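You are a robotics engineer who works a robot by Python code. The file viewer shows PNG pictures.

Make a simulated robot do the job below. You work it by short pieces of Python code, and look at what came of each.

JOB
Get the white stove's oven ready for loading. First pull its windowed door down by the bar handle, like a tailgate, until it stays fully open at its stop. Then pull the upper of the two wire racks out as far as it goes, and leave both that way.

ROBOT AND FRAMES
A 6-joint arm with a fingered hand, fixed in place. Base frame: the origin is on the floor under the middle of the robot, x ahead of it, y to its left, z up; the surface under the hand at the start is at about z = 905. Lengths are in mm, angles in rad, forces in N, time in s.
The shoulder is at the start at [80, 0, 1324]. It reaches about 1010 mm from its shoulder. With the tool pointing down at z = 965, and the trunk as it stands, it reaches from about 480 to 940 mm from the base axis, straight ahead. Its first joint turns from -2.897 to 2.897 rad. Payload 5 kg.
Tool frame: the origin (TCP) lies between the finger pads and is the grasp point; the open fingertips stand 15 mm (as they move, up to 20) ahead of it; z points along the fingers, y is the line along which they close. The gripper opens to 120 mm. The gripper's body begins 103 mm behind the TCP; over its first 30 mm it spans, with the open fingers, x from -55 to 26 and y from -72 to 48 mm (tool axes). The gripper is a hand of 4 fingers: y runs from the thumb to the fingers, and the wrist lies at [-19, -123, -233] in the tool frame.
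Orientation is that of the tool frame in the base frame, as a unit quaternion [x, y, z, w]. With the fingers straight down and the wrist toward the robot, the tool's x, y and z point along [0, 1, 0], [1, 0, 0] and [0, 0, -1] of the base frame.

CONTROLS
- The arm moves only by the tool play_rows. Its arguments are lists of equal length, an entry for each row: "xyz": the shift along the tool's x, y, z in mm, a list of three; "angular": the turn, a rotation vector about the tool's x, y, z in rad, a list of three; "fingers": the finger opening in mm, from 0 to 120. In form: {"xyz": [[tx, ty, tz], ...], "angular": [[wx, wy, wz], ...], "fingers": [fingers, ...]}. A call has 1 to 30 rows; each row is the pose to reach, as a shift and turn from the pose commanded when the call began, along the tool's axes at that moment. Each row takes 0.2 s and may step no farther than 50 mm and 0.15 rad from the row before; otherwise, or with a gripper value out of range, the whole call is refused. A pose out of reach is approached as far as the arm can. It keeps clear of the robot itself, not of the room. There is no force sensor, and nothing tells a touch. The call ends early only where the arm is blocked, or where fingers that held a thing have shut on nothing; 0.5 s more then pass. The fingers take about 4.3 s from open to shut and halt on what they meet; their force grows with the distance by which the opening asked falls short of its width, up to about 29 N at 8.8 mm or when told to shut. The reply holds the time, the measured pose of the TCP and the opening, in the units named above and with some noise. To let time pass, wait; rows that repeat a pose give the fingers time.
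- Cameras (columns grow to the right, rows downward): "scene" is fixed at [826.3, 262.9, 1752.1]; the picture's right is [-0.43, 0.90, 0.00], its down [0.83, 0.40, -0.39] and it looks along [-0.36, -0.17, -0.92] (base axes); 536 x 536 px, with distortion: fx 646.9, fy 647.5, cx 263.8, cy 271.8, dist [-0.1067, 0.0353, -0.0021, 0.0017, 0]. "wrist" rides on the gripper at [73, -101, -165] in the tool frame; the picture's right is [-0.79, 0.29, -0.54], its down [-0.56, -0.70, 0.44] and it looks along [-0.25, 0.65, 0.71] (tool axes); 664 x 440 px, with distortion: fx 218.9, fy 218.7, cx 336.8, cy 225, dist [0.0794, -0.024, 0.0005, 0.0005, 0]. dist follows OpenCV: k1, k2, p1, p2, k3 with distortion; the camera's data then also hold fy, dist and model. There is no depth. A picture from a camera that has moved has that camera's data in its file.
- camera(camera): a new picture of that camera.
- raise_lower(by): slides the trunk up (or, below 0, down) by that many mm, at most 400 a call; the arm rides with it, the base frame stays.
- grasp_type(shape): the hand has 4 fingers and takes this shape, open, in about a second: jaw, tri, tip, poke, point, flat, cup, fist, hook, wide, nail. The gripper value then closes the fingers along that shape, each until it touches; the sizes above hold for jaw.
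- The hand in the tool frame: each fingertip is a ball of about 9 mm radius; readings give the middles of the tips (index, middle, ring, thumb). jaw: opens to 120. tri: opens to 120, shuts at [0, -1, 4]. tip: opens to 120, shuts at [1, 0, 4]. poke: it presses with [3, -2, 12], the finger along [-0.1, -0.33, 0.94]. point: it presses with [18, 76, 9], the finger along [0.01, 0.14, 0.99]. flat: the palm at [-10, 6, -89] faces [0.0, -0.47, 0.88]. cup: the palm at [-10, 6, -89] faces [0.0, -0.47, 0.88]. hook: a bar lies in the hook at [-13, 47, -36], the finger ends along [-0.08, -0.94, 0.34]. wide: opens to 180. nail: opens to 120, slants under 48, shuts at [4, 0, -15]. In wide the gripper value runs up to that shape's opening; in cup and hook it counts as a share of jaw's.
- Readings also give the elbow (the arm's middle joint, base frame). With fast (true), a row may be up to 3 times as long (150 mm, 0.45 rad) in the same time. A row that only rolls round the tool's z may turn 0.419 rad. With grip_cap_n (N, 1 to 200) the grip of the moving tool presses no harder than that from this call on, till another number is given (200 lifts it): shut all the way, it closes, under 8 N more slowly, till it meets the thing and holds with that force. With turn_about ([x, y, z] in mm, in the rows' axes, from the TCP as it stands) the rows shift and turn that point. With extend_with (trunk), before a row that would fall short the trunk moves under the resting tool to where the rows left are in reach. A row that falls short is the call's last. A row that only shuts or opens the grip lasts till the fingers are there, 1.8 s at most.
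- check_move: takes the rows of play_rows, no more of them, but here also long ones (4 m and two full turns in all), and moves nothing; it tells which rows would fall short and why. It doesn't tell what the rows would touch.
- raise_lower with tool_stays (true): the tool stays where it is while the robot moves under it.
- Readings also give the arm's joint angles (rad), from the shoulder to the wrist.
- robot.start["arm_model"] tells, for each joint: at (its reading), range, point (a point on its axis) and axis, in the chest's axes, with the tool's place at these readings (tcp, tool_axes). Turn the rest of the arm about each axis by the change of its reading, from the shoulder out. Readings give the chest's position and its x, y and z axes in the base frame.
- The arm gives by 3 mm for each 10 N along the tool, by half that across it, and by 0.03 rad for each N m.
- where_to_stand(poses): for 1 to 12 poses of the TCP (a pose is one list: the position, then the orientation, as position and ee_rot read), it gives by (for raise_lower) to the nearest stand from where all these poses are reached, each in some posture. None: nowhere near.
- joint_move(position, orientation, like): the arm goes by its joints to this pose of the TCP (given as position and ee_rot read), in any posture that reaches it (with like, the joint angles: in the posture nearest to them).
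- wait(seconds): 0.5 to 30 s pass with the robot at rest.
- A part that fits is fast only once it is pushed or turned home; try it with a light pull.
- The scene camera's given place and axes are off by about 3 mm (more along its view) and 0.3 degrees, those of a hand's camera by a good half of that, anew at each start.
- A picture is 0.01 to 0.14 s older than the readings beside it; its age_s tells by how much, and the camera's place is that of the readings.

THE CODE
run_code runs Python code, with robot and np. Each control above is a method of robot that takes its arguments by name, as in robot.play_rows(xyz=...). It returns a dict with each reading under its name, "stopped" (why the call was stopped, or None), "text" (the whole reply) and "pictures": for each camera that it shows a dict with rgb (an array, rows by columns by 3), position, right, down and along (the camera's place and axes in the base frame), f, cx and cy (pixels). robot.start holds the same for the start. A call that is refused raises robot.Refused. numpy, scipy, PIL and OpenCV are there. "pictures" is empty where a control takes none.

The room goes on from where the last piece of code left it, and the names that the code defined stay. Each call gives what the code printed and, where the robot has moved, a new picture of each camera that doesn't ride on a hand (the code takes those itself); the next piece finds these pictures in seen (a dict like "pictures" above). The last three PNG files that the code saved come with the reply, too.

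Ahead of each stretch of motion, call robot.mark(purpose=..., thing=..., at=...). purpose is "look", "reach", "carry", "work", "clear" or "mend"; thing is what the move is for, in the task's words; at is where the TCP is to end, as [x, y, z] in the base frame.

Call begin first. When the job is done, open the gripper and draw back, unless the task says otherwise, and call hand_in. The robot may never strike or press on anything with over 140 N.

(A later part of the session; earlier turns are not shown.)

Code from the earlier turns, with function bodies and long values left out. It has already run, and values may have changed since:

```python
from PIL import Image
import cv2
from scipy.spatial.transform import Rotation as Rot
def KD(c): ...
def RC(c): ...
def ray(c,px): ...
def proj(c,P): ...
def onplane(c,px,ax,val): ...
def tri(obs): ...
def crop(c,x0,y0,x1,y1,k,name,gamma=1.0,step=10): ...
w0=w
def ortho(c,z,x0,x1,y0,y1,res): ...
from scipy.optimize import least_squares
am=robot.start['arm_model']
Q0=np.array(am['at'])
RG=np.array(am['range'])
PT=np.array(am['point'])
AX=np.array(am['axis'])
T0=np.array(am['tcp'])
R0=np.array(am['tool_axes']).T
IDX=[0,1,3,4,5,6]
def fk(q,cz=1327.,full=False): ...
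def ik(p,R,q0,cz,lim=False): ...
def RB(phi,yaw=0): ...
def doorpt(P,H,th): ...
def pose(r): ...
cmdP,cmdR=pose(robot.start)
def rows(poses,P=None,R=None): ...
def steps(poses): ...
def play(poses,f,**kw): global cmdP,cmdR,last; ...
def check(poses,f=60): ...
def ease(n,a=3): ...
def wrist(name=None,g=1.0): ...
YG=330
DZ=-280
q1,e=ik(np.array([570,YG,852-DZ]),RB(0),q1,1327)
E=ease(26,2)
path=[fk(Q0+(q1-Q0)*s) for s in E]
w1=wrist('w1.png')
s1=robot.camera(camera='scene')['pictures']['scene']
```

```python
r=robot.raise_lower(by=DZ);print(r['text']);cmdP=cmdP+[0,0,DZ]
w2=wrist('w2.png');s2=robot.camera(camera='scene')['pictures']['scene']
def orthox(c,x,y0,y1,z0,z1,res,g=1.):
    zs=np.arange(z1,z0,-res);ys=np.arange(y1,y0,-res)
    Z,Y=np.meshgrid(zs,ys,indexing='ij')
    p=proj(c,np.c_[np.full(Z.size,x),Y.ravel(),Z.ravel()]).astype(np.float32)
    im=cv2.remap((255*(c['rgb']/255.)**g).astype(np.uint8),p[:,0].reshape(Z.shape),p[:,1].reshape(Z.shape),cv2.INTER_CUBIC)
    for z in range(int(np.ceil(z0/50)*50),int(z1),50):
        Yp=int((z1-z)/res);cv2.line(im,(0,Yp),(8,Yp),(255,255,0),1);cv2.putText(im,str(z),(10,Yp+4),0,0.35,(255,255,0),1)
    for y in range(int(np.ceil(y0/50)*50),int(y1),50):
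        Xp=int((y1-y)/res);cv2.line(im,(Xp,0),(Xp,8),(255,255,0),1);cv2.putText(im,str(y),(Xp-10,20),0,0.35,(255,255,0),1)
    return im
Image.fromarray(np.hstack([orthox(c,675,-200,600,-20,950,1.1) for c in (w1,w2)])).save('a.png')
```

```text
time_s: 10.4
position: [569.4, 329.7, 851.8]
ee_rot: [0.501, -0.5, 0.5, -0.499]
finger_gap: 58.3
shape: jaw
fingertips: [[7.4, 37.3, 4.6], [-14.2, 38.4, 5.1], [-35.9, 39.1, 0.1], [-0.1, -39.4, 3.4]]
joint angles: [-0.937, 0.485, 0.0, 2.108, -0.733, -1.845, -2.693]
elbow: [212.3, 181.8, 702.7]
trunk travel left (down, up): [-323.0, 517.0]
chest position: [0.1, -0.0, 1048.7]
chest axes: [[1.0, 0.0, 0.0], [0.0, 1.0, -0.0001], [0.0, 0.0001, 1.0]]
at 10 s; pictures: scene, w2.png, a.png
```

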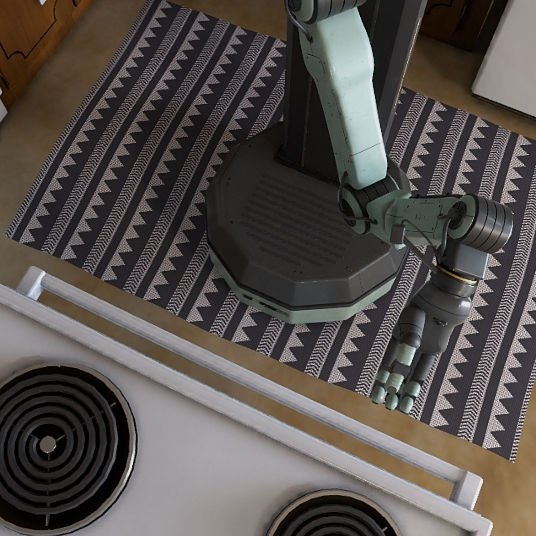

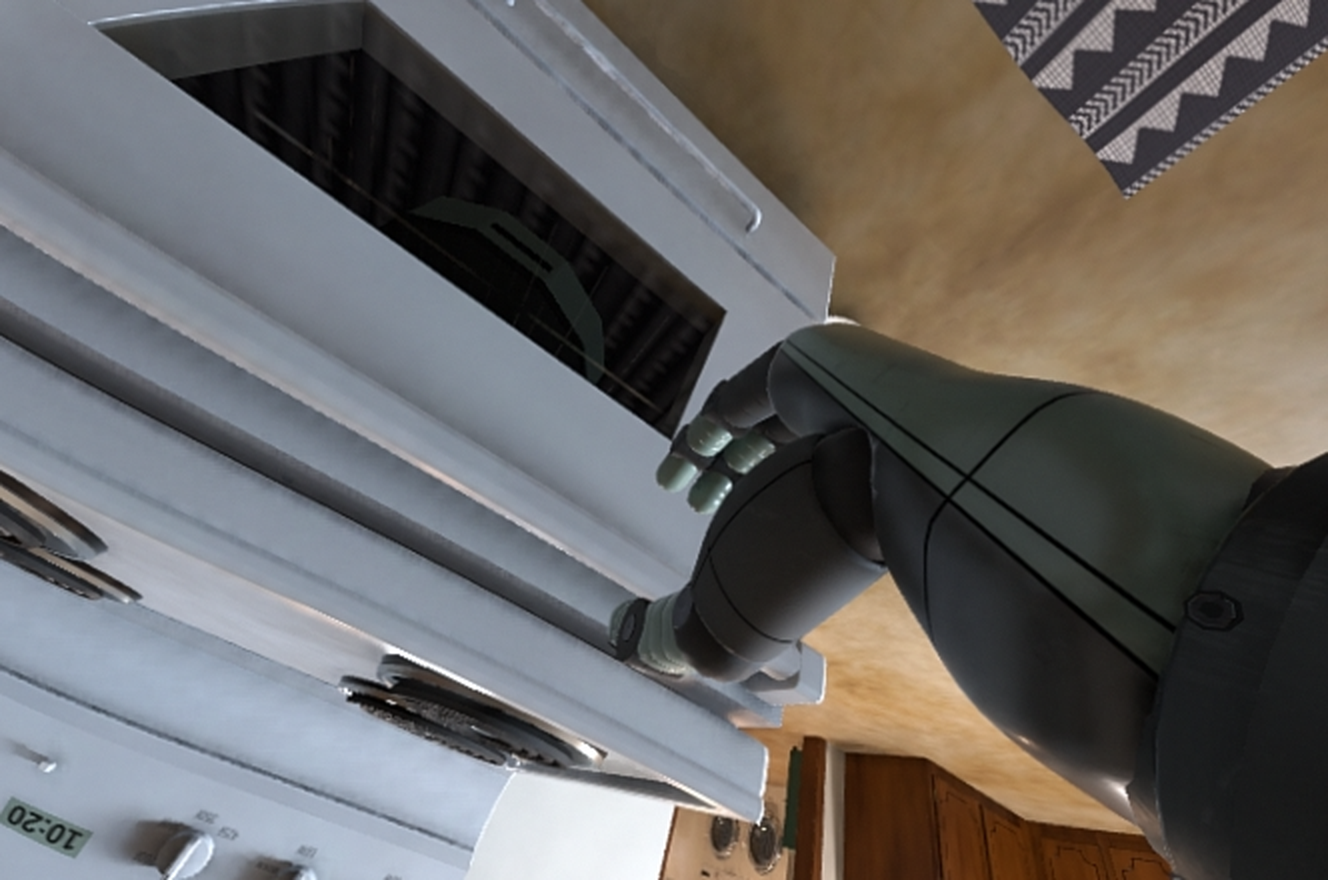

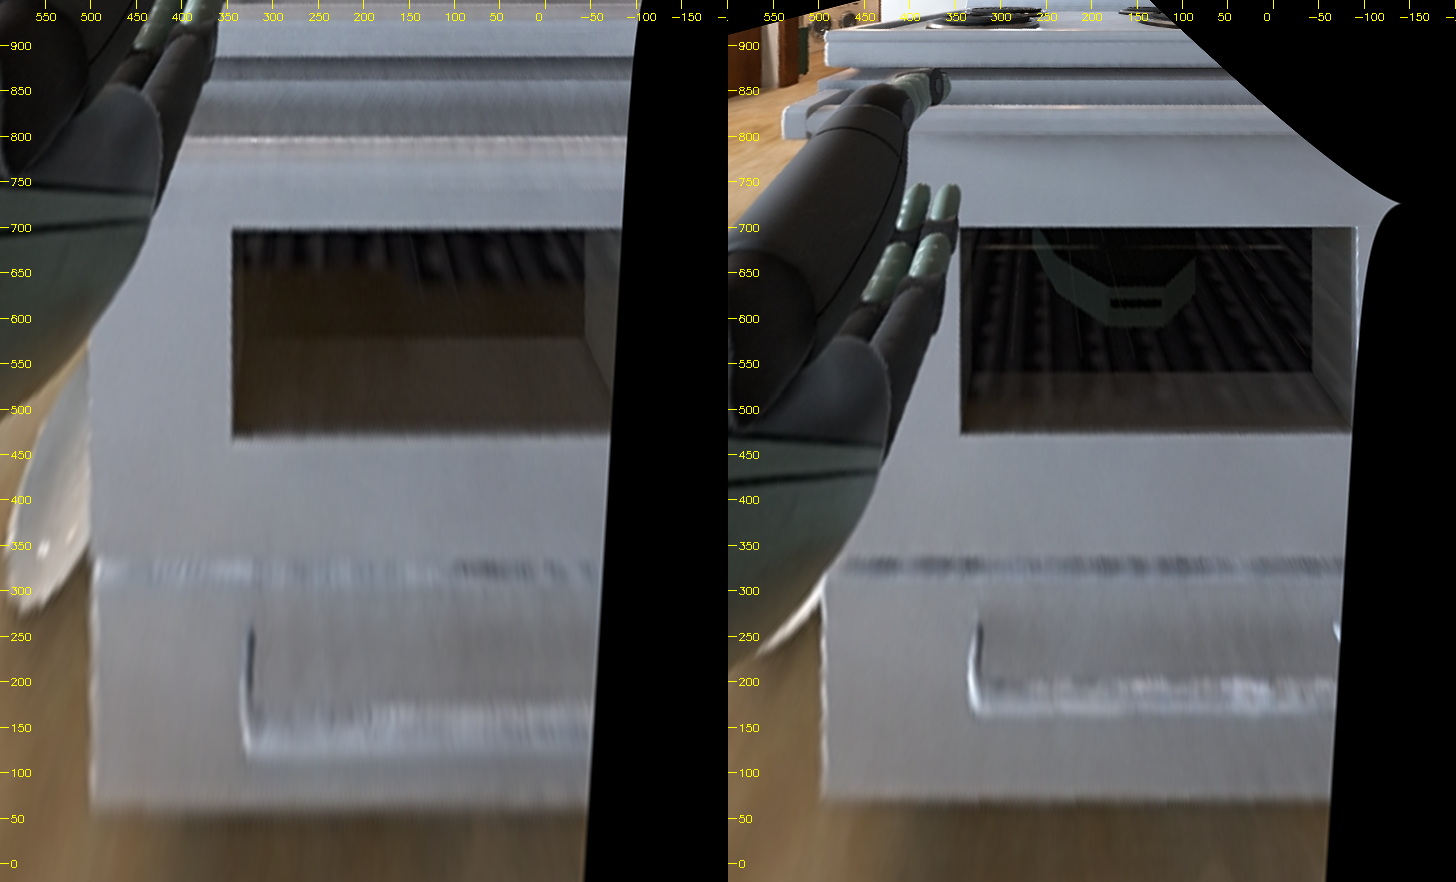

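```python
def polar(c,a0,a1,y0,y1,dist,n=900,m=200,g=1.):
    A=np.radians(np.linspace(a0,a1,n));ys=np.linspace(y1,y0,m)
    AA,Y=np.meshgrid(A,ys,indexing='ij');C=c['position']
    p=proj(c,np.c_[(C[0]+dist*np.cos(AA)).ravel(),Y.ravel(),(C[2]-dist*np.sin(AA)).ravel()]).astype(np.float32)
    im=cv2.remap((255*(c['rgb']/255.)**g).astype(np.uint8),p[:,0].reshape(AA.shape),p[:,1].reshape(AA.shape),cv2.INTER_CUBIC)
    return im,np.degrees(A)
from scipy.signal import find_peaks
from scipy.ndimage import gaussian_filter1d
def edges(c,a0,a1,y0,y1,dist,g=1.,thr=0.08,m=200):
    im,A=polar(c,a0,a1,y0,y1,dist,g=g,m=m);pr=im.astype(float).mean(1)
    gr=np.linalg.norm(gaussian_filter1d(pr,2,axis=0,order=1),axis=1);pk,_=find_peaks(gr,prominence=gr.max()*thr)
    im=np.hstack([im,np.repeat(pr[:,None].astype(np.uint8),90,1)]).copy()
    for k in pk: cv2.line(im,(m,k),(m+25,k),(255,0,0),1);cv2.putText(im,'%.2f'%A[k],(m+28,k+4),0,0.42,(255,255,0),1)
    return im
ims=[edges(w0,70,95,0,200,400),edges(w1,45,80,100,280,460),edges(w2,5,75,180,280,260),edges(s1,97,104,0,250,940)]
Image.fromarray(np.hstack(ims)).save('a.png')
for c in (w0,w1,w2,s1): print(c['position'])
```

```text
[ 613.4  100.7 1229.3]
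[ 407.1  257.6 1233.7]
[406.5 258.1 955. ]
[ 826.3  262.9 1752.1]
at 10 s; pictures: a.png
```

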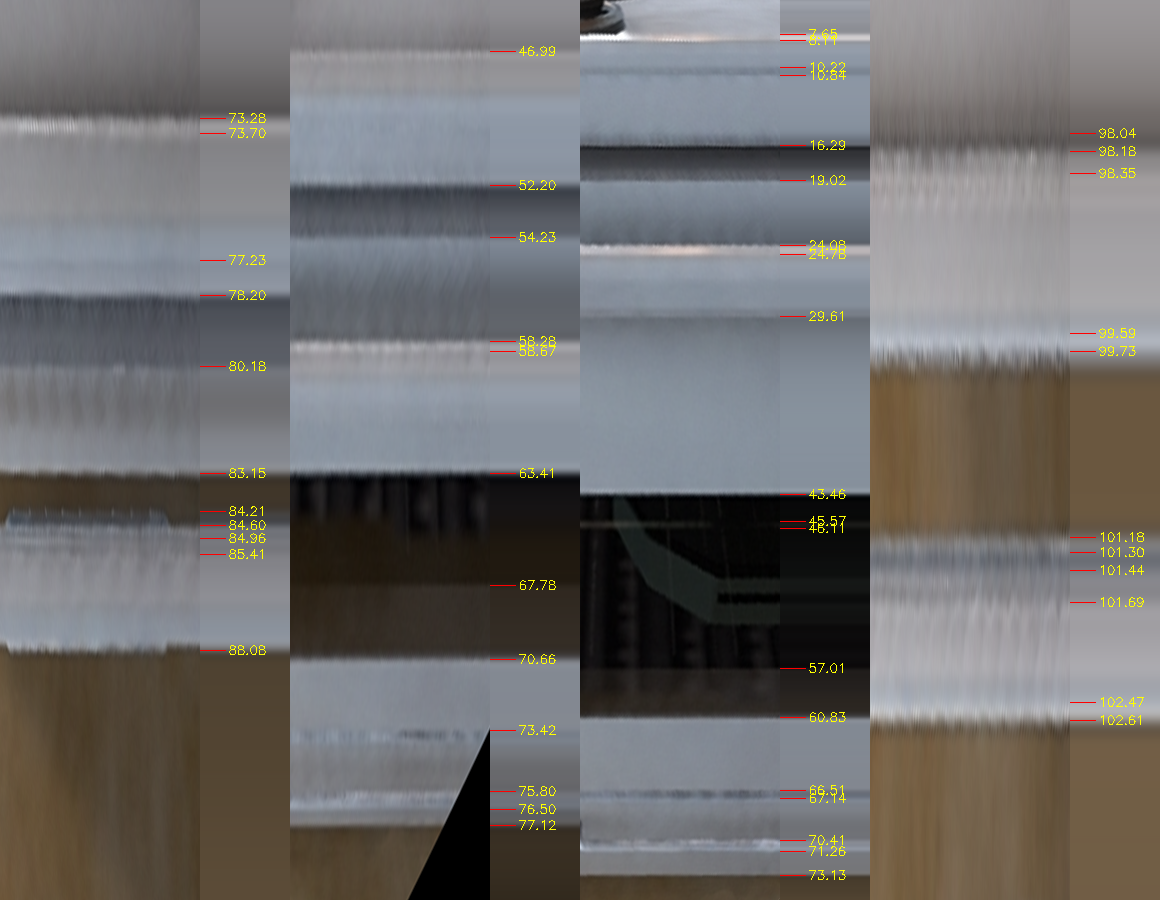

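```python
def x2(obs):
    A=[];b=[]
    for c,a in obs:
        a=np.radians(a);n=np.array([np.sin(a),np.cos(a)]);A.append(n);b.append(n@c['position'][[0,2]])
    A=np.array(A);b=np.array(b);p=np.linalg.lstsq(A,b,rcond=None)[0];return p.round(1),(A@p-b).round(1)
print('door top',x2([(w0,80.18),(w1,54.23),(w2,19.02)]))
print('cooktop low edge',x2([(w0,78.2),(w1,52.2),(w2,16.29)]))
print('win top',x2([(w0,83.15),(w1,63.41),(w2,43.46)]))
print('win bot',x2([(w1,70.66),(w2,60.83)]))
print('win bot inner',x2([(w1,67.78),(w2,57.01)]))
print('door bot',x2([(w1,73.42),(w2,66.51)]))
print('bar',x2([(w0,(84.6+87.9)/2),(w2,(24.08+29.61)/2),(w1,58.28+1.55)]))
print('dia',np.radians(3.3)*393,np.radians(5.53)*260,np.radians(1.43)*935)
for a in (43.46,60.83,66.51,67.14,73.13): print(a,955-np.tan(np.radians(a))*(676.5-406.5))
```

```text
door top (array([676.4, 861.4]), array([-0.6,  0.9, -0.5]))
cooktop low edge (array([687.7, 872.6]), array([-0.3,  0.4, -0.2]))
win top (array([676.5, 698.2]), array([-0.7,  1.2, -0.7]))
win bot (array([671.6, 480. ]), array([-0., -0.]))
win bot inner (array([715.2, 479.4]), array([-0., -0.]))
door bot (array([671.9, 344.4]), array([0., 0.]))
bar (array([638.6, 837.1]), array([-0.5, -0.4,  0.8]))
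dia 22.63517506911446 25.094343985174472 23.33592476379018
43.46 699.1375720377973
60.83 471.2973457862999
66.51 333.7460180939511
67.14 314.57354597578706
73.13 64.64958654791303
at 10 s; pictures: none, as the robot has not moved
```

```python
YG=345;BAR=np.array([638,YG,837.]);DEP=12
def phi_of(th): return np.interp(th,[0,30,95],[-4,-12,-18])
def dpose(th,H):
    R=RB(phi_of(th));return doorpt(BAR,H,th)+R[:,2]*DEP,R
for cz in (900,860):
    q=np.array(r['joint angles']);print(cz)
    for th in (0,10,20,30,45,60,75,90,93):
        p,R=dpose(th,(698,334));q,e=ik(p,R,q,cz);_,_,pts=fk(q,cz,True)
        print(th,p.round(),q.round(2),round(e,3),'el',pts[3].round(),'wr',pts[5].round())
crop(s2,190,110,430,340,5,'a.png',gamma=0.5,step=20)
for z in (180,200,220,250): print(z,onplane(s2,(292,308),2,z),onplane(s2,(239,285),2,z),onplane(s2,(396,272),2,z),onplane(s2,(416,225),2,z),onplane(s2,(248,261),2,z))
```

```text
900
0 [650. 345. 838.] [-0.84  0.81  0.    1.93 -0.71 -1.86 -2.83] 0.0 el [296. 239. 647.] wr [409. 365. 944.]
10 [563. 345. 820.] [-0.99  0.68  0.    2.12 -0.87 -1.9  -2.85] 0.0 el [237. 240. 607.] wr [318. 365. 915.]
20 [481. 345. 788.] [-1.18  0.53  0.    2.25 -1.04 -1.89 -2.79] 0.0 el [172. 221. 567.] wr [232. 365. 872.]
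30 [406. 345. 742.] [-1.37  0.36  0.    2.3  -1.19 -1.87 -2.64] 0.0 el [115. 176. 531.] wr [153. 365. 814.]
45 [312. 345. 650.] [-1.64  0.15  0.    2.21 -1.31 -1.9  -2.3 ] 0.0 el [ 74.  98. 502.] wr [ 56. 365. 716.]
60 [244. 345. 537.] [-1.82  0.03  0.    1.96 -1.3  -1.94 -1.89] 0.0 el [ 68.  49. 493.] wr [-13. 365. 596.]
75 [208. 345. 410.] [-1.91  0.02  0.    1.58 -1.19 -1.9  -1.47] 0.0 el [ 65.  44. 493.] wr [-50. 365. 463.]
90 [206. 345. 278.] [-1.92  0.14  0.    1.   -1.11 -1.73 -1.04] 0.0 el [ 48.  90. 501.] wr [-53. 365. 325.]
93 [210. 345. 251.] [-1.91  0.2   0.    0.83 -1.11 -1.67 -0.94] 0.0 el [ 41. 110. 507.] wr [-49. 365. 297.]
860
0 [650. 345. 838.] [-0.84  0.9   0.    1.91 -0.72 -1.91 -2.88] 0.0 el [310. 255. 636.] wr [409. 365. 944.]
10 [563. 345. 820.] [-0.99  0.78  0.    2.11 -0.89 -1.95 -2.92] 0.0 el [251. 262. 596.] wr [318. 365. 915.]
20 [481. 345. 788.] [-1.18  0.63  0.    2.26 -1.07 -1.94 -2.89] 0.0 el [184. 250. 553.] wr [232. 365. 872.]
30 [406. 345. 742.] [-1.37  0.46  0.    2.32 -1.23 -1.91 -2.76] 0.0 el [122. 210. 511.] wr [153. 365. 814.]
45 [312. 345. 650.] [-1.64  0.22  0.    2.26 -1.36 -1.93 -2.43] 0.0 el [ 72. 127. 470.] wr [ 56. 365. 716.]
60 [244. 345. 537.] [-1.82  0.06  0.    2.04 -1.34 -1.97 -2.01] 0.0 el [ 64.  63. 455.] wr [-13. 365. 596.]
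75 [208. 345. 410.] [-1.91  0.02  0.    1.7  -1.23 -1.94 -1.59] 0.0 el [ 65.  43. 453.] wr [-50. 365. 463.]
90 [206. 345. 278.] [-1.92  0.08  0.    1.2  -1.14 -1.79 -1.18] 0.0 el [ 56.  68. 457.] wr [-53. 365. 325.]
93 [210. 345. 251.] [-1.91  0.12  0.    1.07 -1.13 -1.74 -1.09] 0.0 el [ 52.  81. 459.] wr [-49. 365. 297.]
180 [278.856  79.664 180.   ] [281.085 -72.374 180.   ] [ 67.165 286.03  180.   ] [-87.996 285.228 180.   ] [209.045 -81.649 180.   ]
200 [285.82   81.995 200.   ] [288.021 -68.109 200.   ] [ 76.823 285.736 200.   ] [-76.365 284.944 200.   ] [216.898 -77.265 200.   ]
220 [292.785  84.326 220.   ] [294.957 -63.844 220.   ] [ 86.48  285.442 220.   ] [-64.733 284.66  220.   ] [224.751 -72.882 220.   ]
250 [303.232  87.823 250.   ] [305.361 -57.446 250.   ] [100.967 285.    250.   ] [-47.286 284.234 250.   ] [236.529 -66.307 250.   ]
at 10 s; pictures: a.png
```

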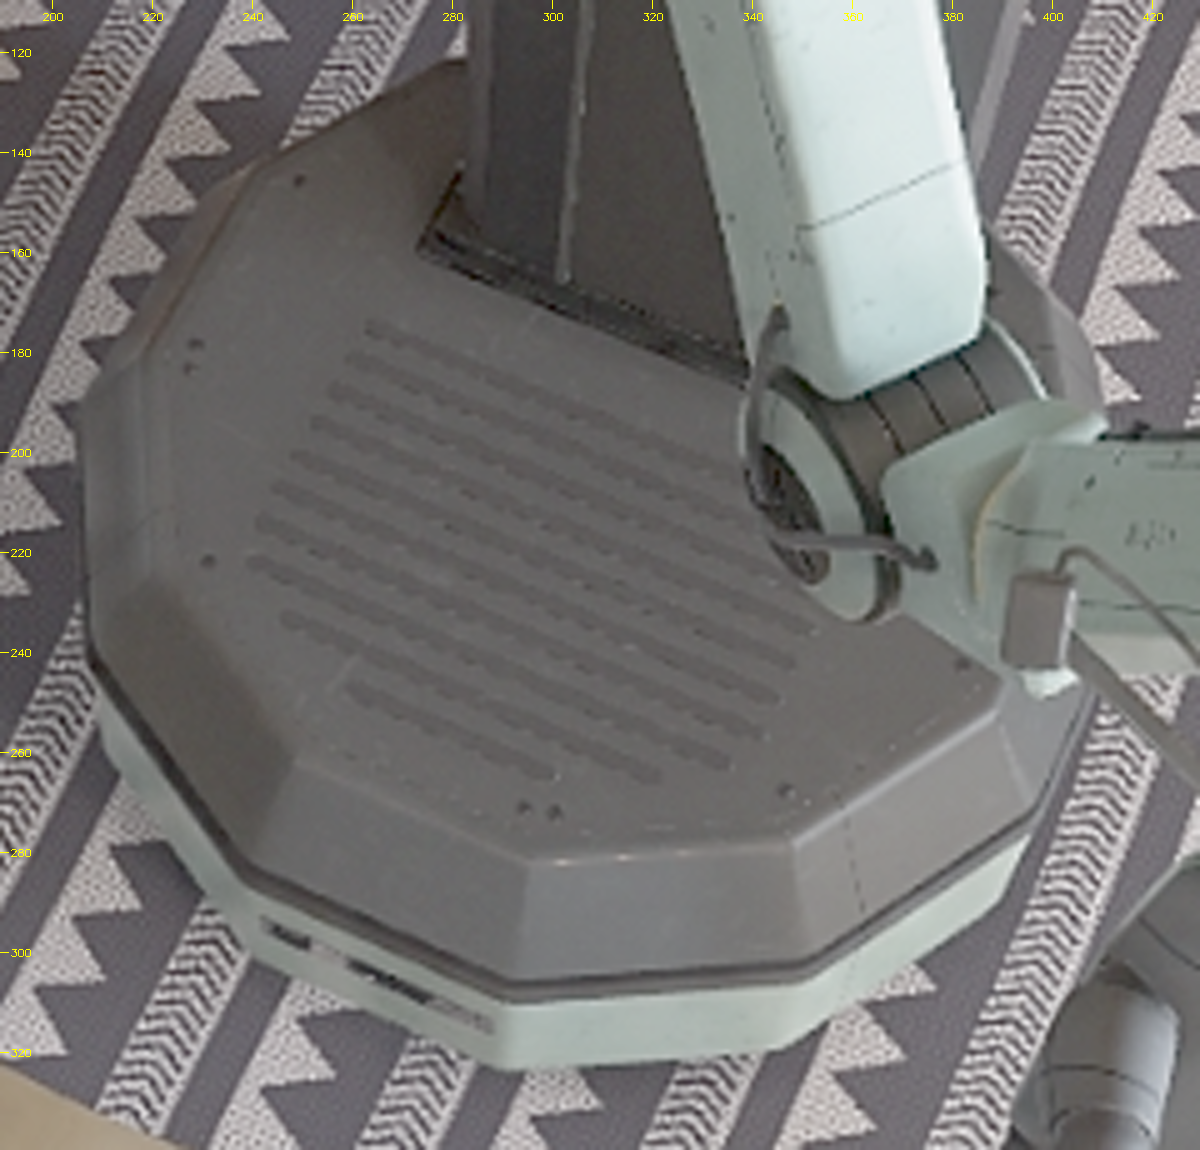

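```python
def lerp(p1,R1,E,Exy=None):
    out=[];rv=Rot.from_matrix(cmdR.T@R1).as_rotvec()
    for s in E: out.append((cmdP+(np.array(p1)-cmdP)*s,cmdR@Rot.from_rotvec(rv*s).as_matrix()))
    return out
pg,Rg=dpose(0,(695,338))
robot.mark(purpose='reach',thing='oven door bar handle',at=pg.round().tolist())
E=ease(7,2);path=lerp(pg,Rg,E)
for (p,_),s in zip(path,E):
    k=1-(1-s)**2.5;p[1:]=cmdP[1:]+(pg[1:]-cmdP[1:])*k
r=play(path,58-12*E)
w3=wrist('w3.png');s3=robot.camera(camera='scene')['pictures']['scene'];crop(s3,330,370,450,490,8,'a.png')
```

```text
time_s: 12.2
position: [651.6, 343.5, 837.5]
ee_rot: [0.481, -0.484, 0.518, -0.515]
finger_gap: 44.2
shape: jaw
fingertips: [[7.4, 31.4, 4.2], [-14.5, 31.6, 4.9], [-36.4, 33.4, 0.3], [0.0, -33.4, 4.7]]
joint angles: [-0.834, 0.525, 0.0, 1.894, -0.672, -1.609, -2.628]
elbow: [236.9, 174.8, 712.0]
joints allow a turn about the tool's z of: [2.094, -0.524]
trunk travel left (down, up): [-323.0, 517.0]
chest position: [0.1, 0.1, 1048.7]
chest axes: [[1.0, 0.0, 0.0], [0.0, 1.0, -0.0002], [0.0, 0.0002, 1.0]]
stopped None | meas-cmd [ 1.6 -1.5 -0.3] [ 0.     0.002 -0.006]
at 12 s; pictures: scene, w3.png, a.png
```

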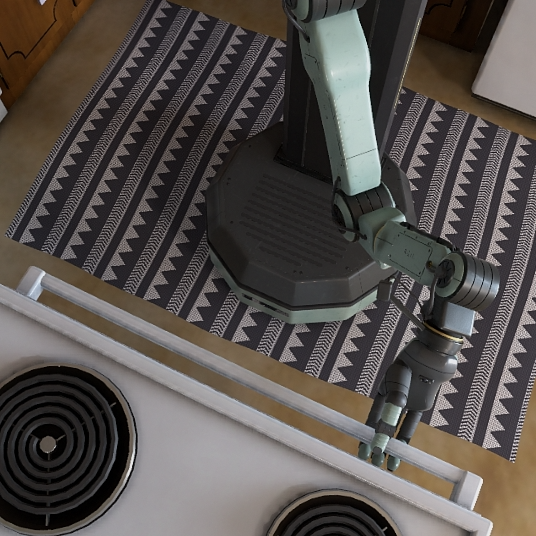

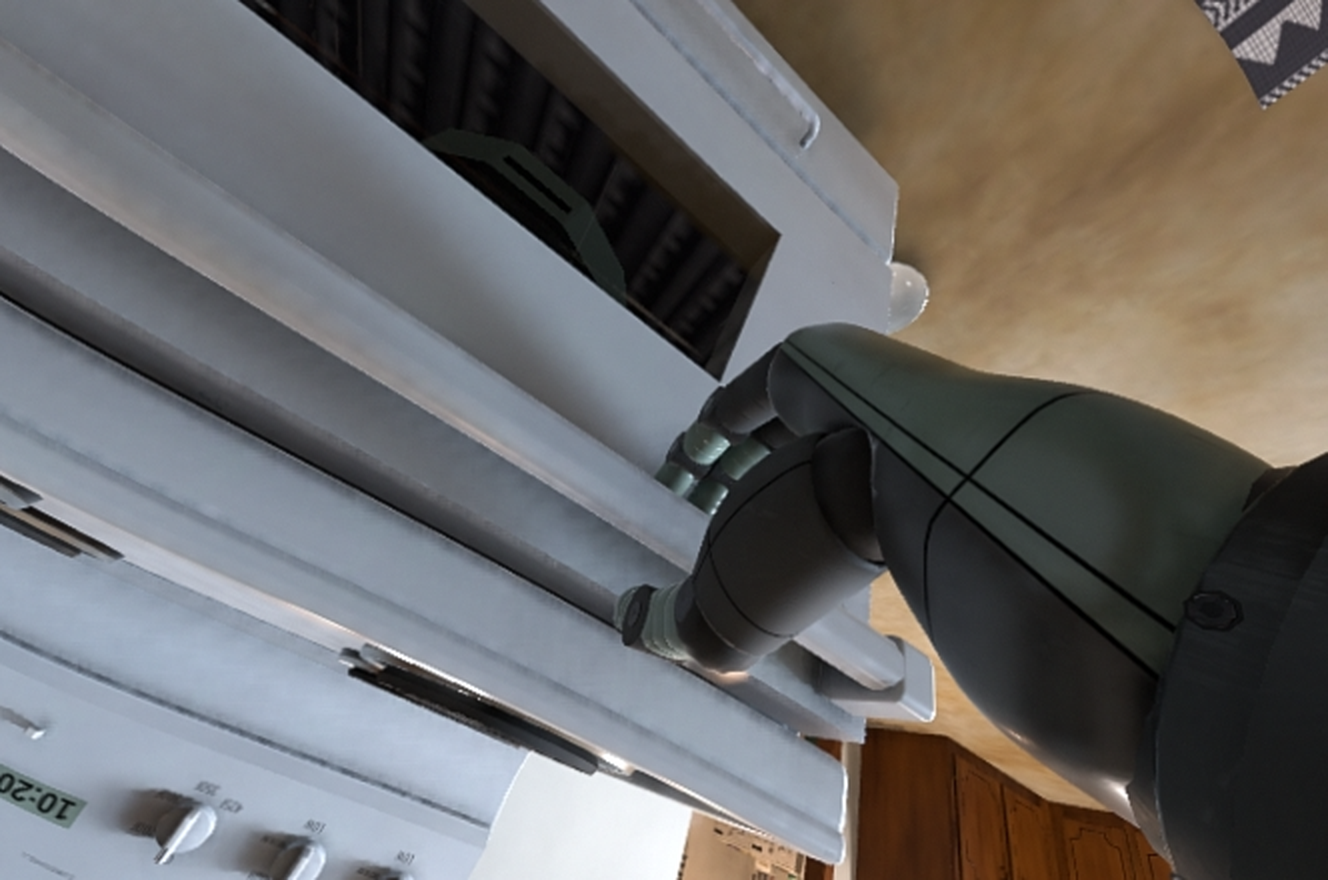

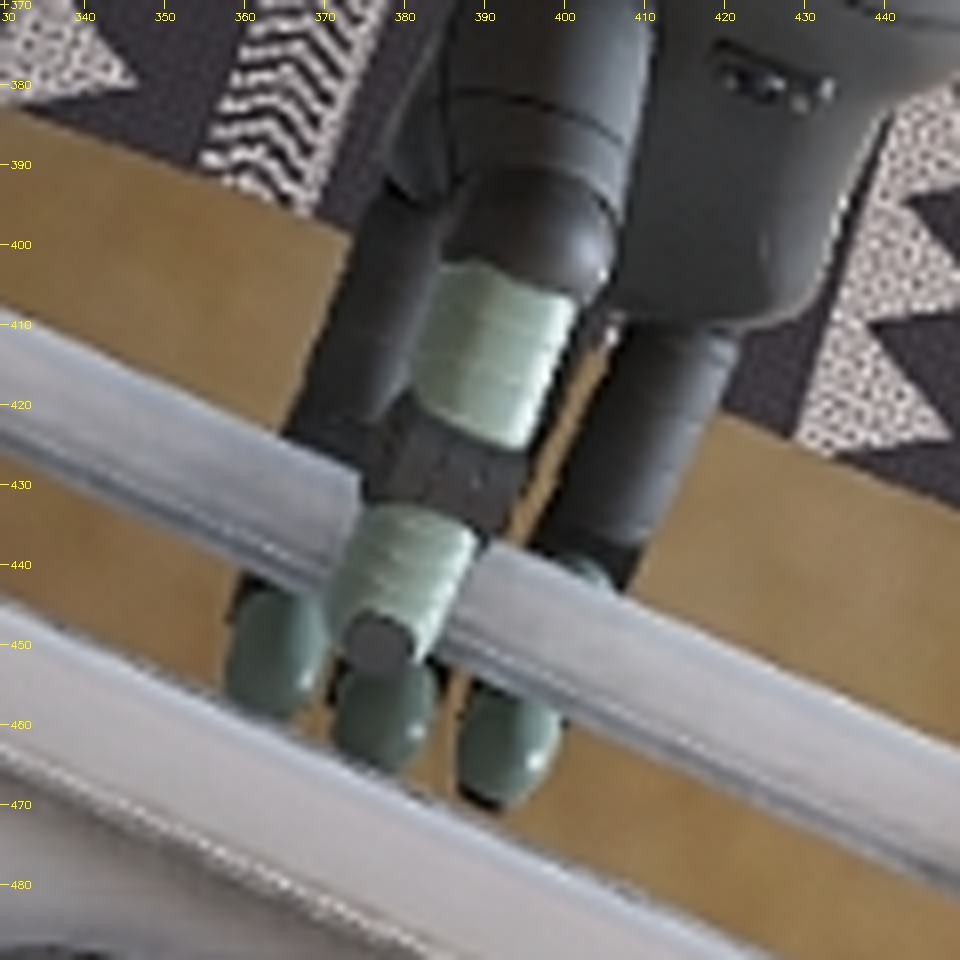

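```python
r=play([(cmdP,cmdR)],0)
w4=wrist('w4.png');s4=robot.camera(camera='scene')['pictures']['scene'];crop(s4,330,370,450,490,8,'a.png')
```

```text
time_s: 14.3
position: [655.3, 343.8, 841.7]
ee_rot: [0.479, -0.483, 0.519, -0.517]
finger_gap: 9.7
shape: jaw
fingertips: [[6.7, 10.8, 4.0], [-13.5, 5.1, 2.1], [-34.6, 11.7, -1.3], [-0.1, -12.5, 2.2]]
joint angles: [-0.829, 0.532, 0.0, 1.887, -0.672, -1.6, -2.628]
elbow: [242.6, 176.7, 712.0]
joints allow a turn about the tool's z of: [2.094, -0.524]
trunk travel left (down, up): [-323.0, 517.0]
chest position: [1.1, 0.2, 1048.0]
chest axes: [[1.0, -0.0005, -0.0007], [0.0005, 1.0, 0.0001], [0.0007, -0.0001, 1.0]]
stopped None | meas-cmd [ 5.3 -1.2  3.9] [ 0.002 -0.004 -0.006]
at 14 s; pictures: scene, w4.png, a.png
```

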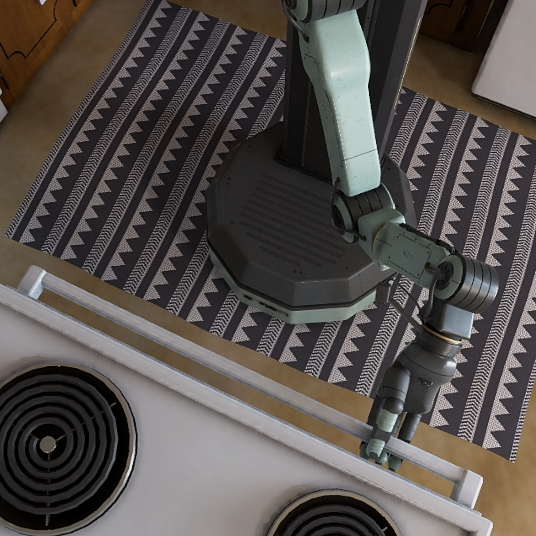

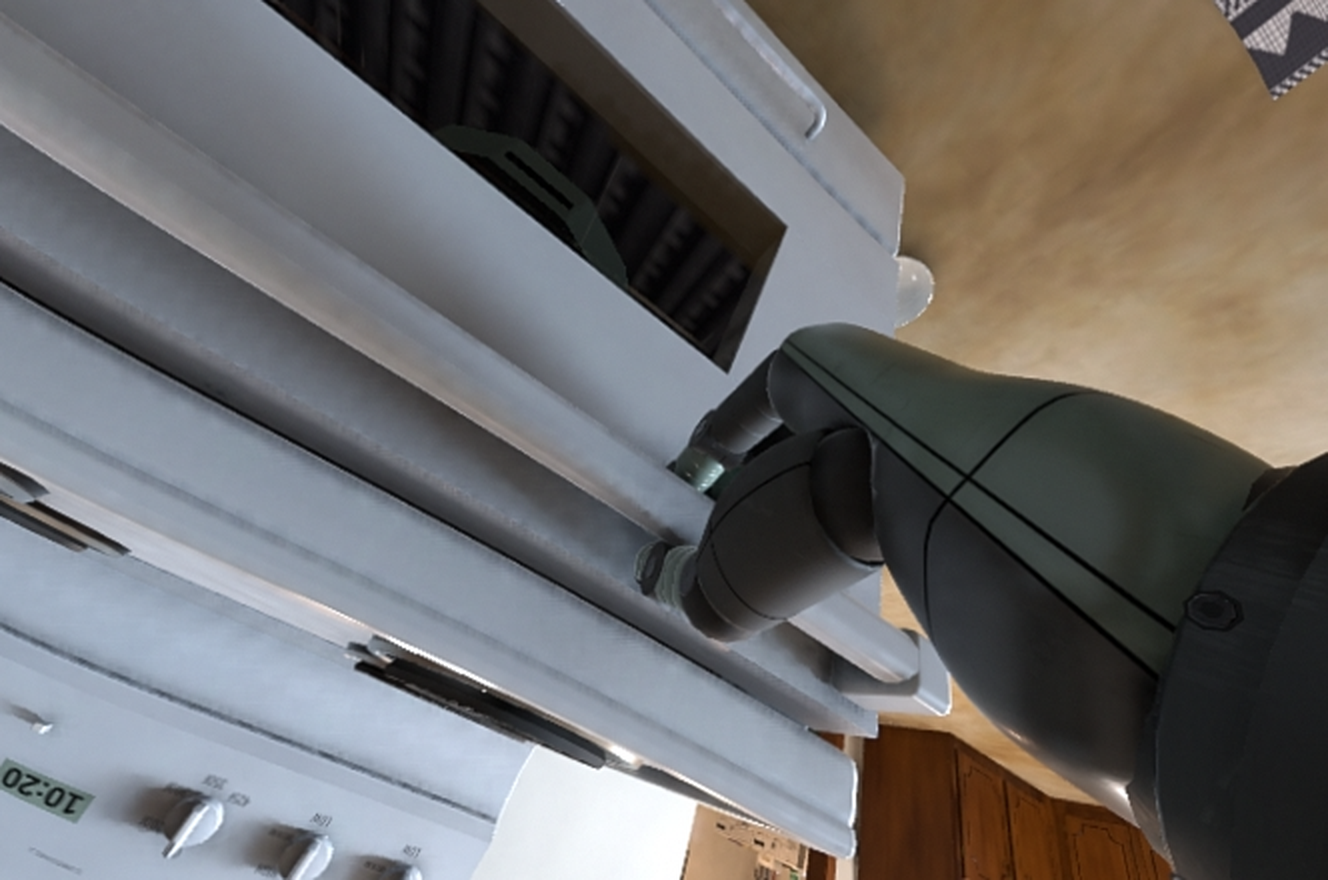

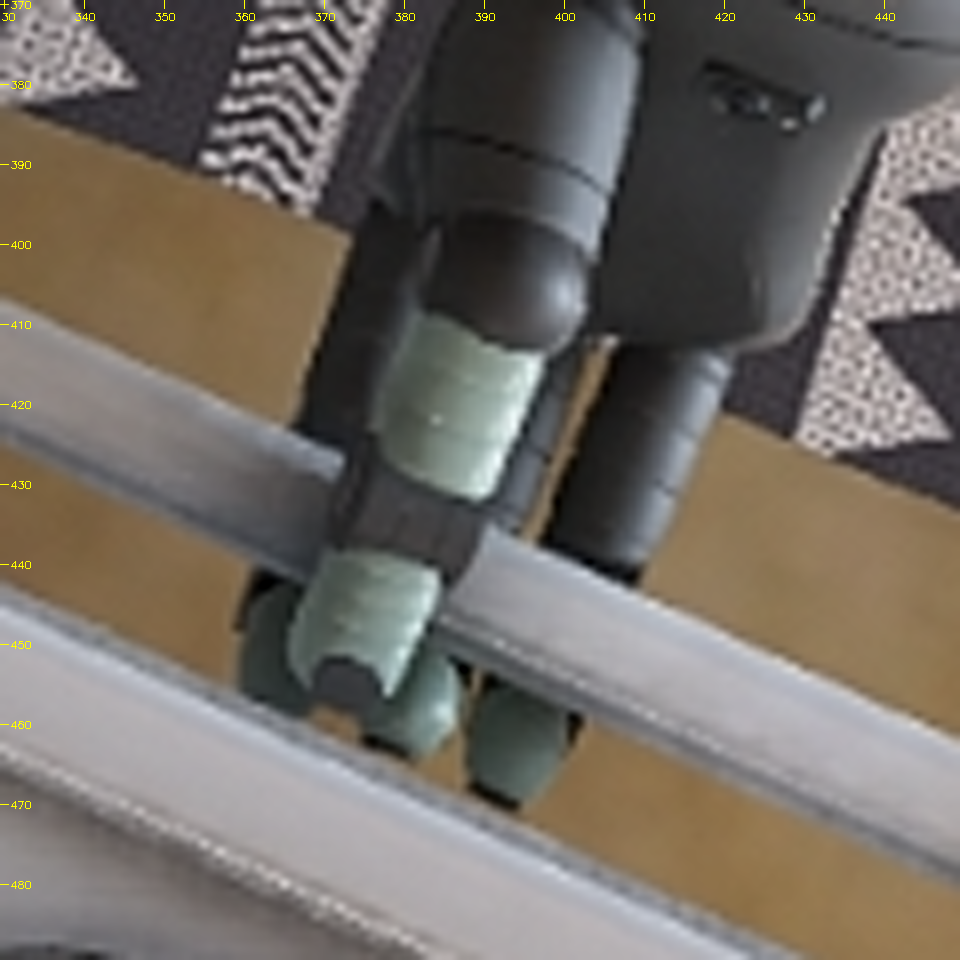

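```python
BT=np.array([0,4.5,-19.5]);BAR=np.array([638,344,837.]);H=(695,338)
def dpose(th,H):
    R=RB(phi_of(th));return doorpt(BAR,H,th)-R@BT,R
robot.mark(purpose='work',thing='oven door by its bar handle',at=dpose(90,H)[0].round().tolist())
ths=0.5+(24-0.5)*ease(17,4)
path=[dpose(t,H) for t in ths];print(steps(path))
r=play(path,0)
w5=wrist('w5.png');s5=robot.camera(camera='scene')['pictures']['scene'];r5=r
```

```text
(np.float64(15.341120967995169), 0.00813525370351079)
time_s: 18.1
position: [461.8, 343.6, 777.5]
ee_rot: [0.448, -0.451, 0.547, -0.544]
finger_gap: 8.2
shape: jaw
fingertips: [[8.0, 12.8, 5.1], [-14.4, 7.4, 3.0], [-35.5, 13.2, -0.8], [1.5, -4.6, -1.3]]
joint angles: [-1.23, 0.175, 0.0, 2.135, -1.019, -1.646, -2.365]
elbow: [114.4, 106.3, 648.9]
joints allow a turn about the tool's z of: [1.571, -0.873]
trunk travel left (down, up): [-323.0, 517.0]
chest position: [0.8, 1.6, 1048.1]
chest axes: [[1.0, 0.0001, -0.0014], [-0.0001, 1.0, -0.0009], [0.0014, 0.0009, 1.0]]
stopped None | meas-cmd [ 3.5 -0.4 -1.1] [ 0.001 -0.011 -0.006]
at 18 s; pictures: scene, w5.png
```

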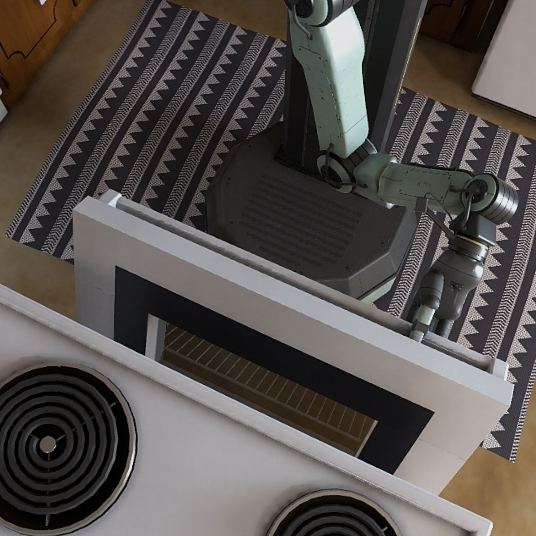

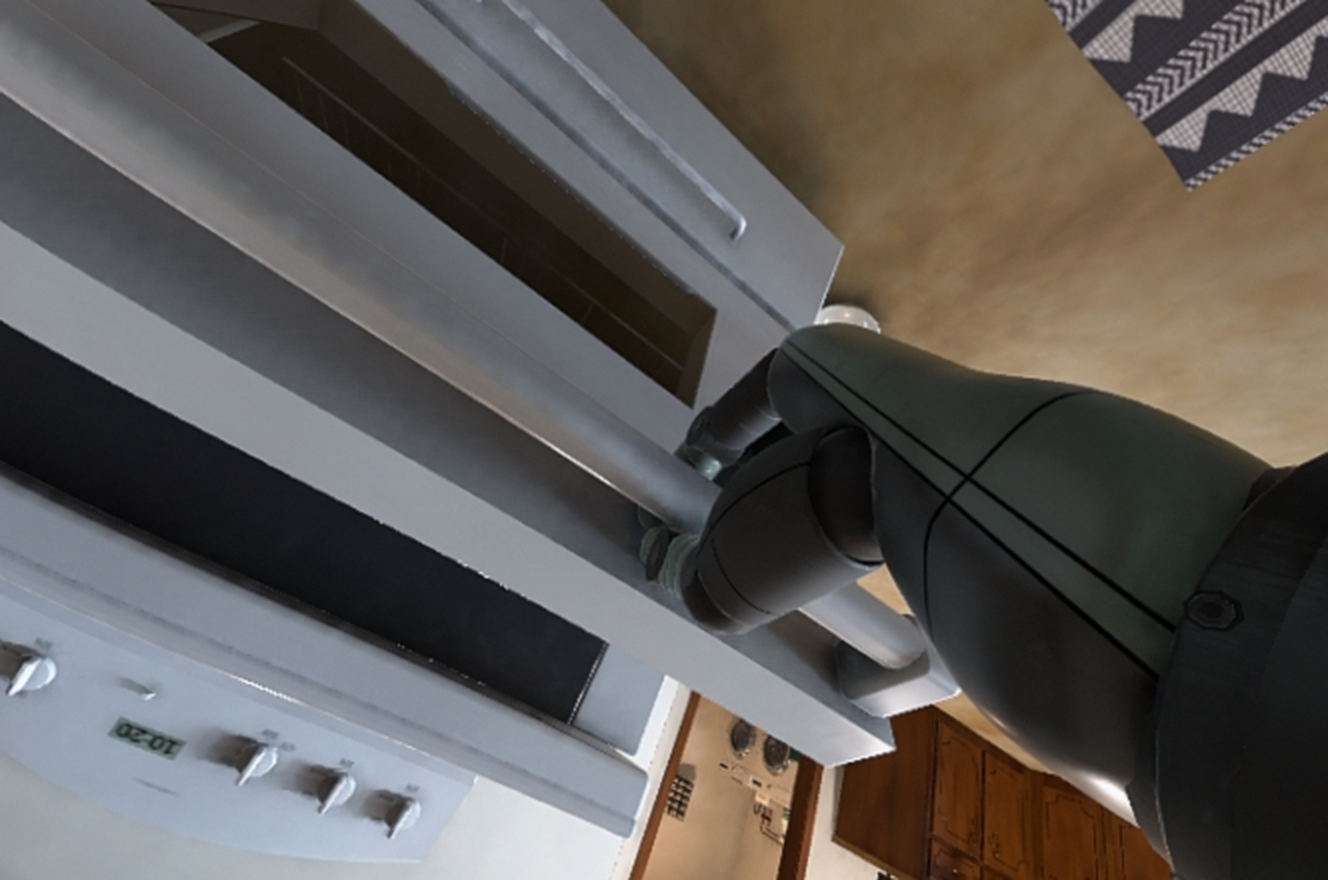

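```python
ims=[edges(w3,5,80,190,280,200),edges(w4,5,80,190,280,200),edges(w5,-5,70,190,280,200),edges(s5,100,118,50,250,1000)]
Image.fromarray(np.hstack(ims)).save('a.png')
for c in (w3,w4,w5): print(c['position'])
crop(s5,450,340,536,450,8,'b.png');crop(w5,390,290,500,400,8,'c.png')
```

```text
[480.6 270.6 928.6]
[483.7 270.  929.6]
[281.9 272.2 845.4]
at 18 s; pictures: a.png, b.png, c.png
```

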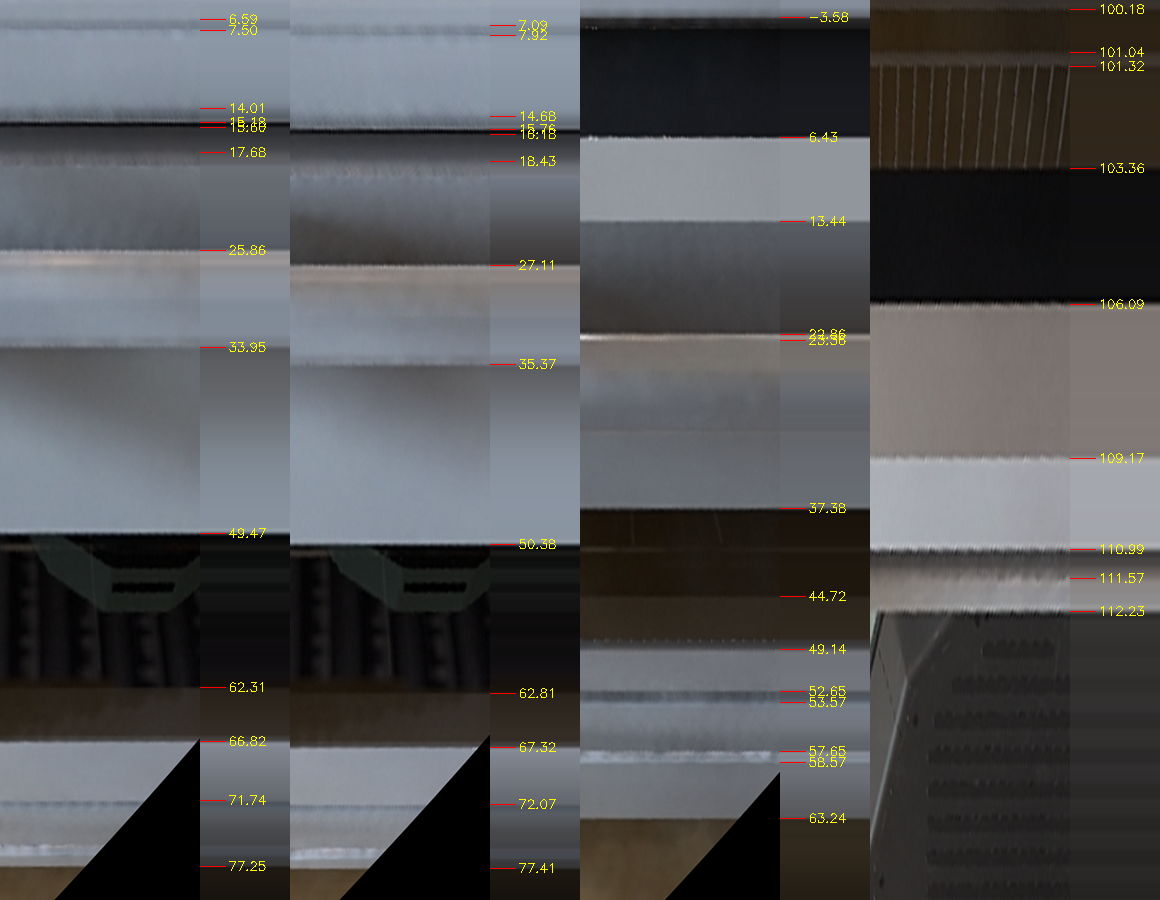

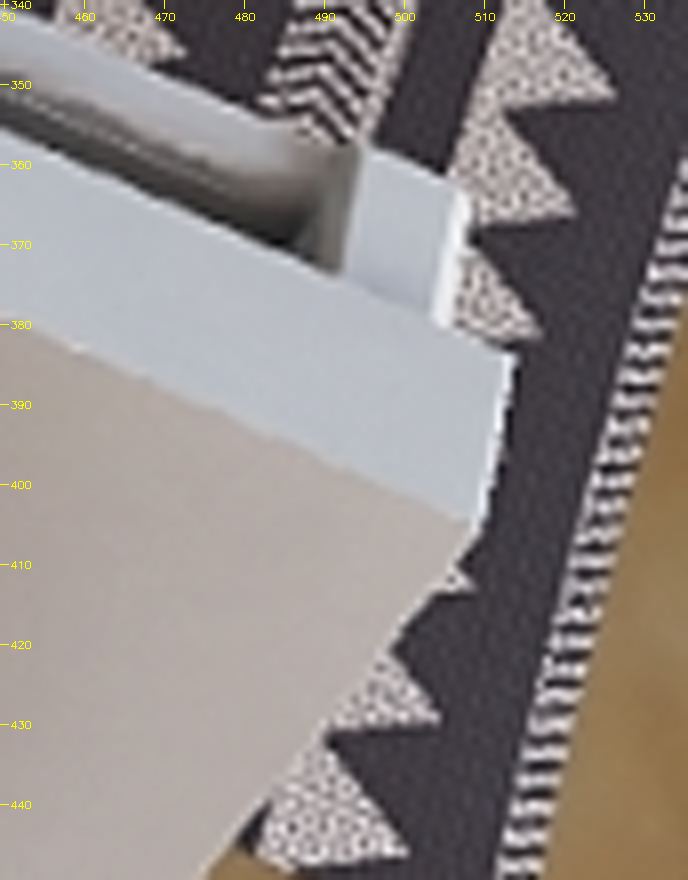

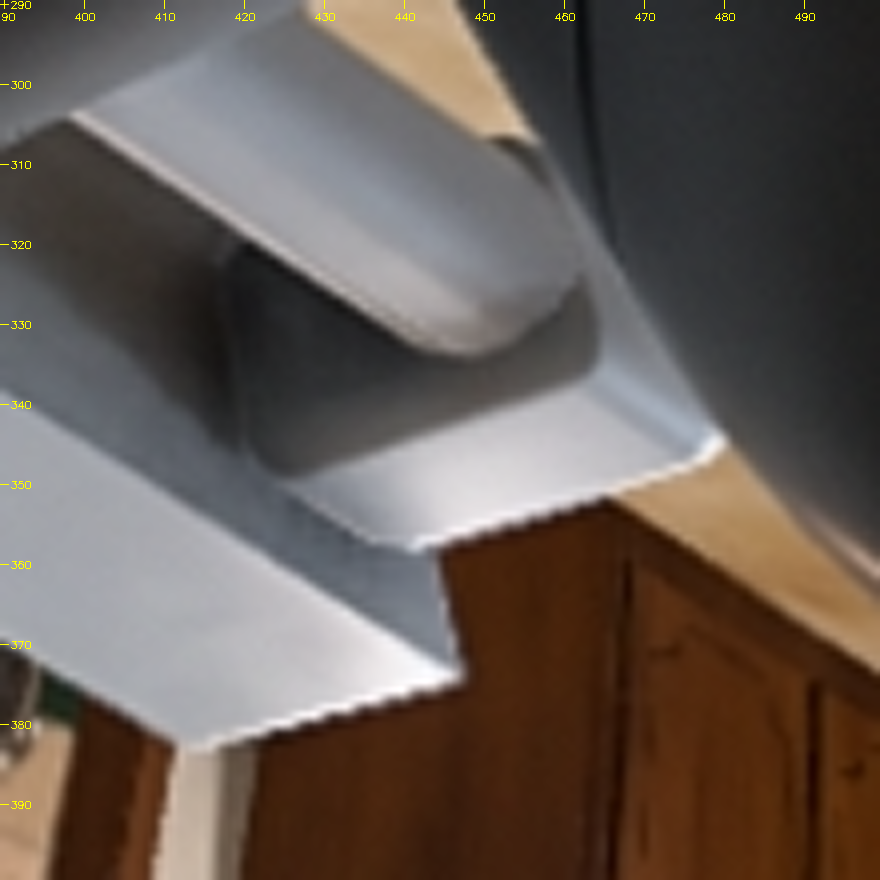

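```python
# features: name -> (x key, z key)
F=dict(top=('xo','zt'),topi=('xi','zt'),wt=('xo','zwt'),wb=('xo','zwb'),wbi=('xw','zwb'),wti=('xw','zwt'),bot=('xo','zb'),bar=('xb','zbar'),drb=('xd','zd'),ck=('xc','zc'))
OB=[('w0',w0,None,dict(top=80.18,wt=83.15,bar=86.25,ck=78.2)),
('w1',w1,None,dict(top=54.23,wt=63.41,wb=70.66,wbi=67.78,bot=73.42,bar=59.83,drb=77.12,ck=52.2)),
('w2',w2,None,dict(top=19.02,wt=43.46,wb=60.83,wbi=57.01,bot=66.51,bar=26.85,drb=73.13,ck=16.29)),
('w3',w3,None,dict(top=18.8,wt=49.47,wb=66.82,wbi=62.31,bot=71.74,bar=29.9,drb=77.25,ck=15.18)),
('s',s1,None,dict(bar=101.9)),
('w5',w5,'t5',dict(top=13.44,topi=6.43,bar=26.83,wt=37.38,wbi=44.72,wb=49.14,bot=52.65,drb=63.24)),
('s',s5,'t5',dict(top=110.99,topi=109.17,bar=112.23-0.64,wti=103.36))]
X0=dict(xo=676,zt=861,xi=712,zwt=698,zwb=472,xw=716,zb=334,xb=638,zbar=837,xd=676,zd=65,xc=688,zc=872,Hx=710,Hz=340,t5=24)
def fit():
    X=dict(X0)
    for n,_,_,_ in OB: X['a'+n]=0;X['dx'+n]=0;X['dz'+n]=0
    K=list(X)
    def f(v):
        d=dict(zip(K,v));res=[]
        for n,c,t,o in OB:
            C=c['position'][[0,2]]+[d['dx'+n],d['dz'+n]]
            for k,a in o.items():
                P=np.array([d[F[k][0]],0,d[F[k][1]]])
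                if t: P=doorpt(P,(d['Hx'],d['Hz']),d[t])
                res.append((np.degrees(np.arctan2(C[1]-P[2],P[0]-C[0]))-a-d['a'+n])/(0.04 if n=='s' else 0.1))
        for n in set(o[0] for o in OB): res+=[d['a'+n]/.3,d['dx'+n]/(3 if n=='s' else 1),d['dz'+n]/(4 if n=='s' else 1)]
        res.append((d['Hz']-345)/30)
        return res
    s=least_squares(f,[X[k] for k in K]);sd=np.sqrt(np.diag(np.linalg.inv(s.jac.T@s.jac)))
    print('rms',np.sqrt(np.mean(s.fun**2)),{k:(round(float(v),1),round(float(e),1)) for k,v,e in zip(K,s.x,sd) if k in X0 or k=='as'})
    return dict(zip(K,s.x))
D=fit()
P,R=pose(r5);print('bar in tool',R.T@(doorpt([D['xb'],344,D['zbar']],(D['Hx'],D['Hz']),D['t5'])-P))
```

```text
rms 3.873858666037477 {'xo': (674.8, 1.3), 'zt': (860.1, 1.1), 'xi': (718.5, 1.7), 'zwt': (697.7, 1.9), 'zwb': (468.7, 3.7), 'xw': (719.4, 1.6), 'zb': (330.6, 5.6), 'xb': (636.4, 1.2), 'zbar': (837.2, 1.2), 'xd': (560.2, 1.6), 'zd': (488.1, 6.5), 'xc': (686.0, 1.3), 'zc': (871.4, 1.1), 'Hx': (703.4, 4.7), 'Hz': (339.9, 6.9), 't5': (24.1, 0.3), 'as': (-0.0, 0.2)}
bar in tool [ -0.256   6.589 -24.662]
at 18 s; pictures: none, as the robot has not moved
```

```python
def fit():
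    X=dict(X0)
    for n,_,_,_ in OB: X['a'+n]=0;X['dx'+n]=0;X['dz'+n]=0
    K=list(X)
    def f(v):
        d=dict(zip(K,v));res=[]
        for n,c,t,o in OB:
            C=c['position'][[0,2]]+[d['dx'+n],d['dz'+n]]
            for k,a in o.items():
                P=np.array([d[F[k][0]],0,d[F[k][1]]])
                if t and k not in('drb','ck'): P=doorpt(P,(d['Hx'],d['Hz']),d[t])
                res.append((np.degrees(np.arctan2(C[1]-P[2],P[0]-C[0]))-a-d['a'+n])/(0.04 if n=='s' else 0.1))
        for n in sorted(set(o[0] for o in OB)): res+=[d['a'+n]/.3,d['dx'+n]/(3 if n=='s' else 1),d['dz'+n]/(4 if n=='s' else 1)]
        res.append((d['Hz']-345)/30)
        return res
    s=least_squares(f,[X[k] for k in K]);sd=np.sqrt(np.diag(np.linalg.inv(s.jac.T@s.jac)))
    print('rms',np.sqrt(np.mean(s.fun**2)),{k:(round(float(v),1),round(float(e),1)) for k,v,e in zip(K,s.x,sd) if k in X0 or k=='as'})
    return dict(zip(K,s.x))
D=fit()
P,R=pose(r5);print('bar in tool',R.T@(doorpt([D['xb'],344,D['zbar']],(D['Hx'],D['Hz']),D['t5'])-P))
```

```text
rms 0.35162981731087056 {'xo': (677.0, 1.4), 'zt': (861.2, 1.1), 'xi': (722.0, 1.7), 'zwt': (697.8, 1.8), 'zwb': (468.7, 3.5), 'xw': (721.5, 1.6), 'zb': (330.6, 5.3), 'xb': (638.8, 1.3), 'zbar': (837.3, 1.2), 'xd': (674.9, 5.6), 'zd': (67.0, 17.6), 'xc': (688.1, 1.3), 'zc': (872.1, 1.1), 'Hx': (710.8, 4.4), 'Hz': (344.5, 6.3), 't5': (24.3, 0.3), 'as': (-0.2, 0.2)}
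bar in tool [ -0.277   9.442 -21.475]
at 18 s; pictures: none, as the robot has not moved
```

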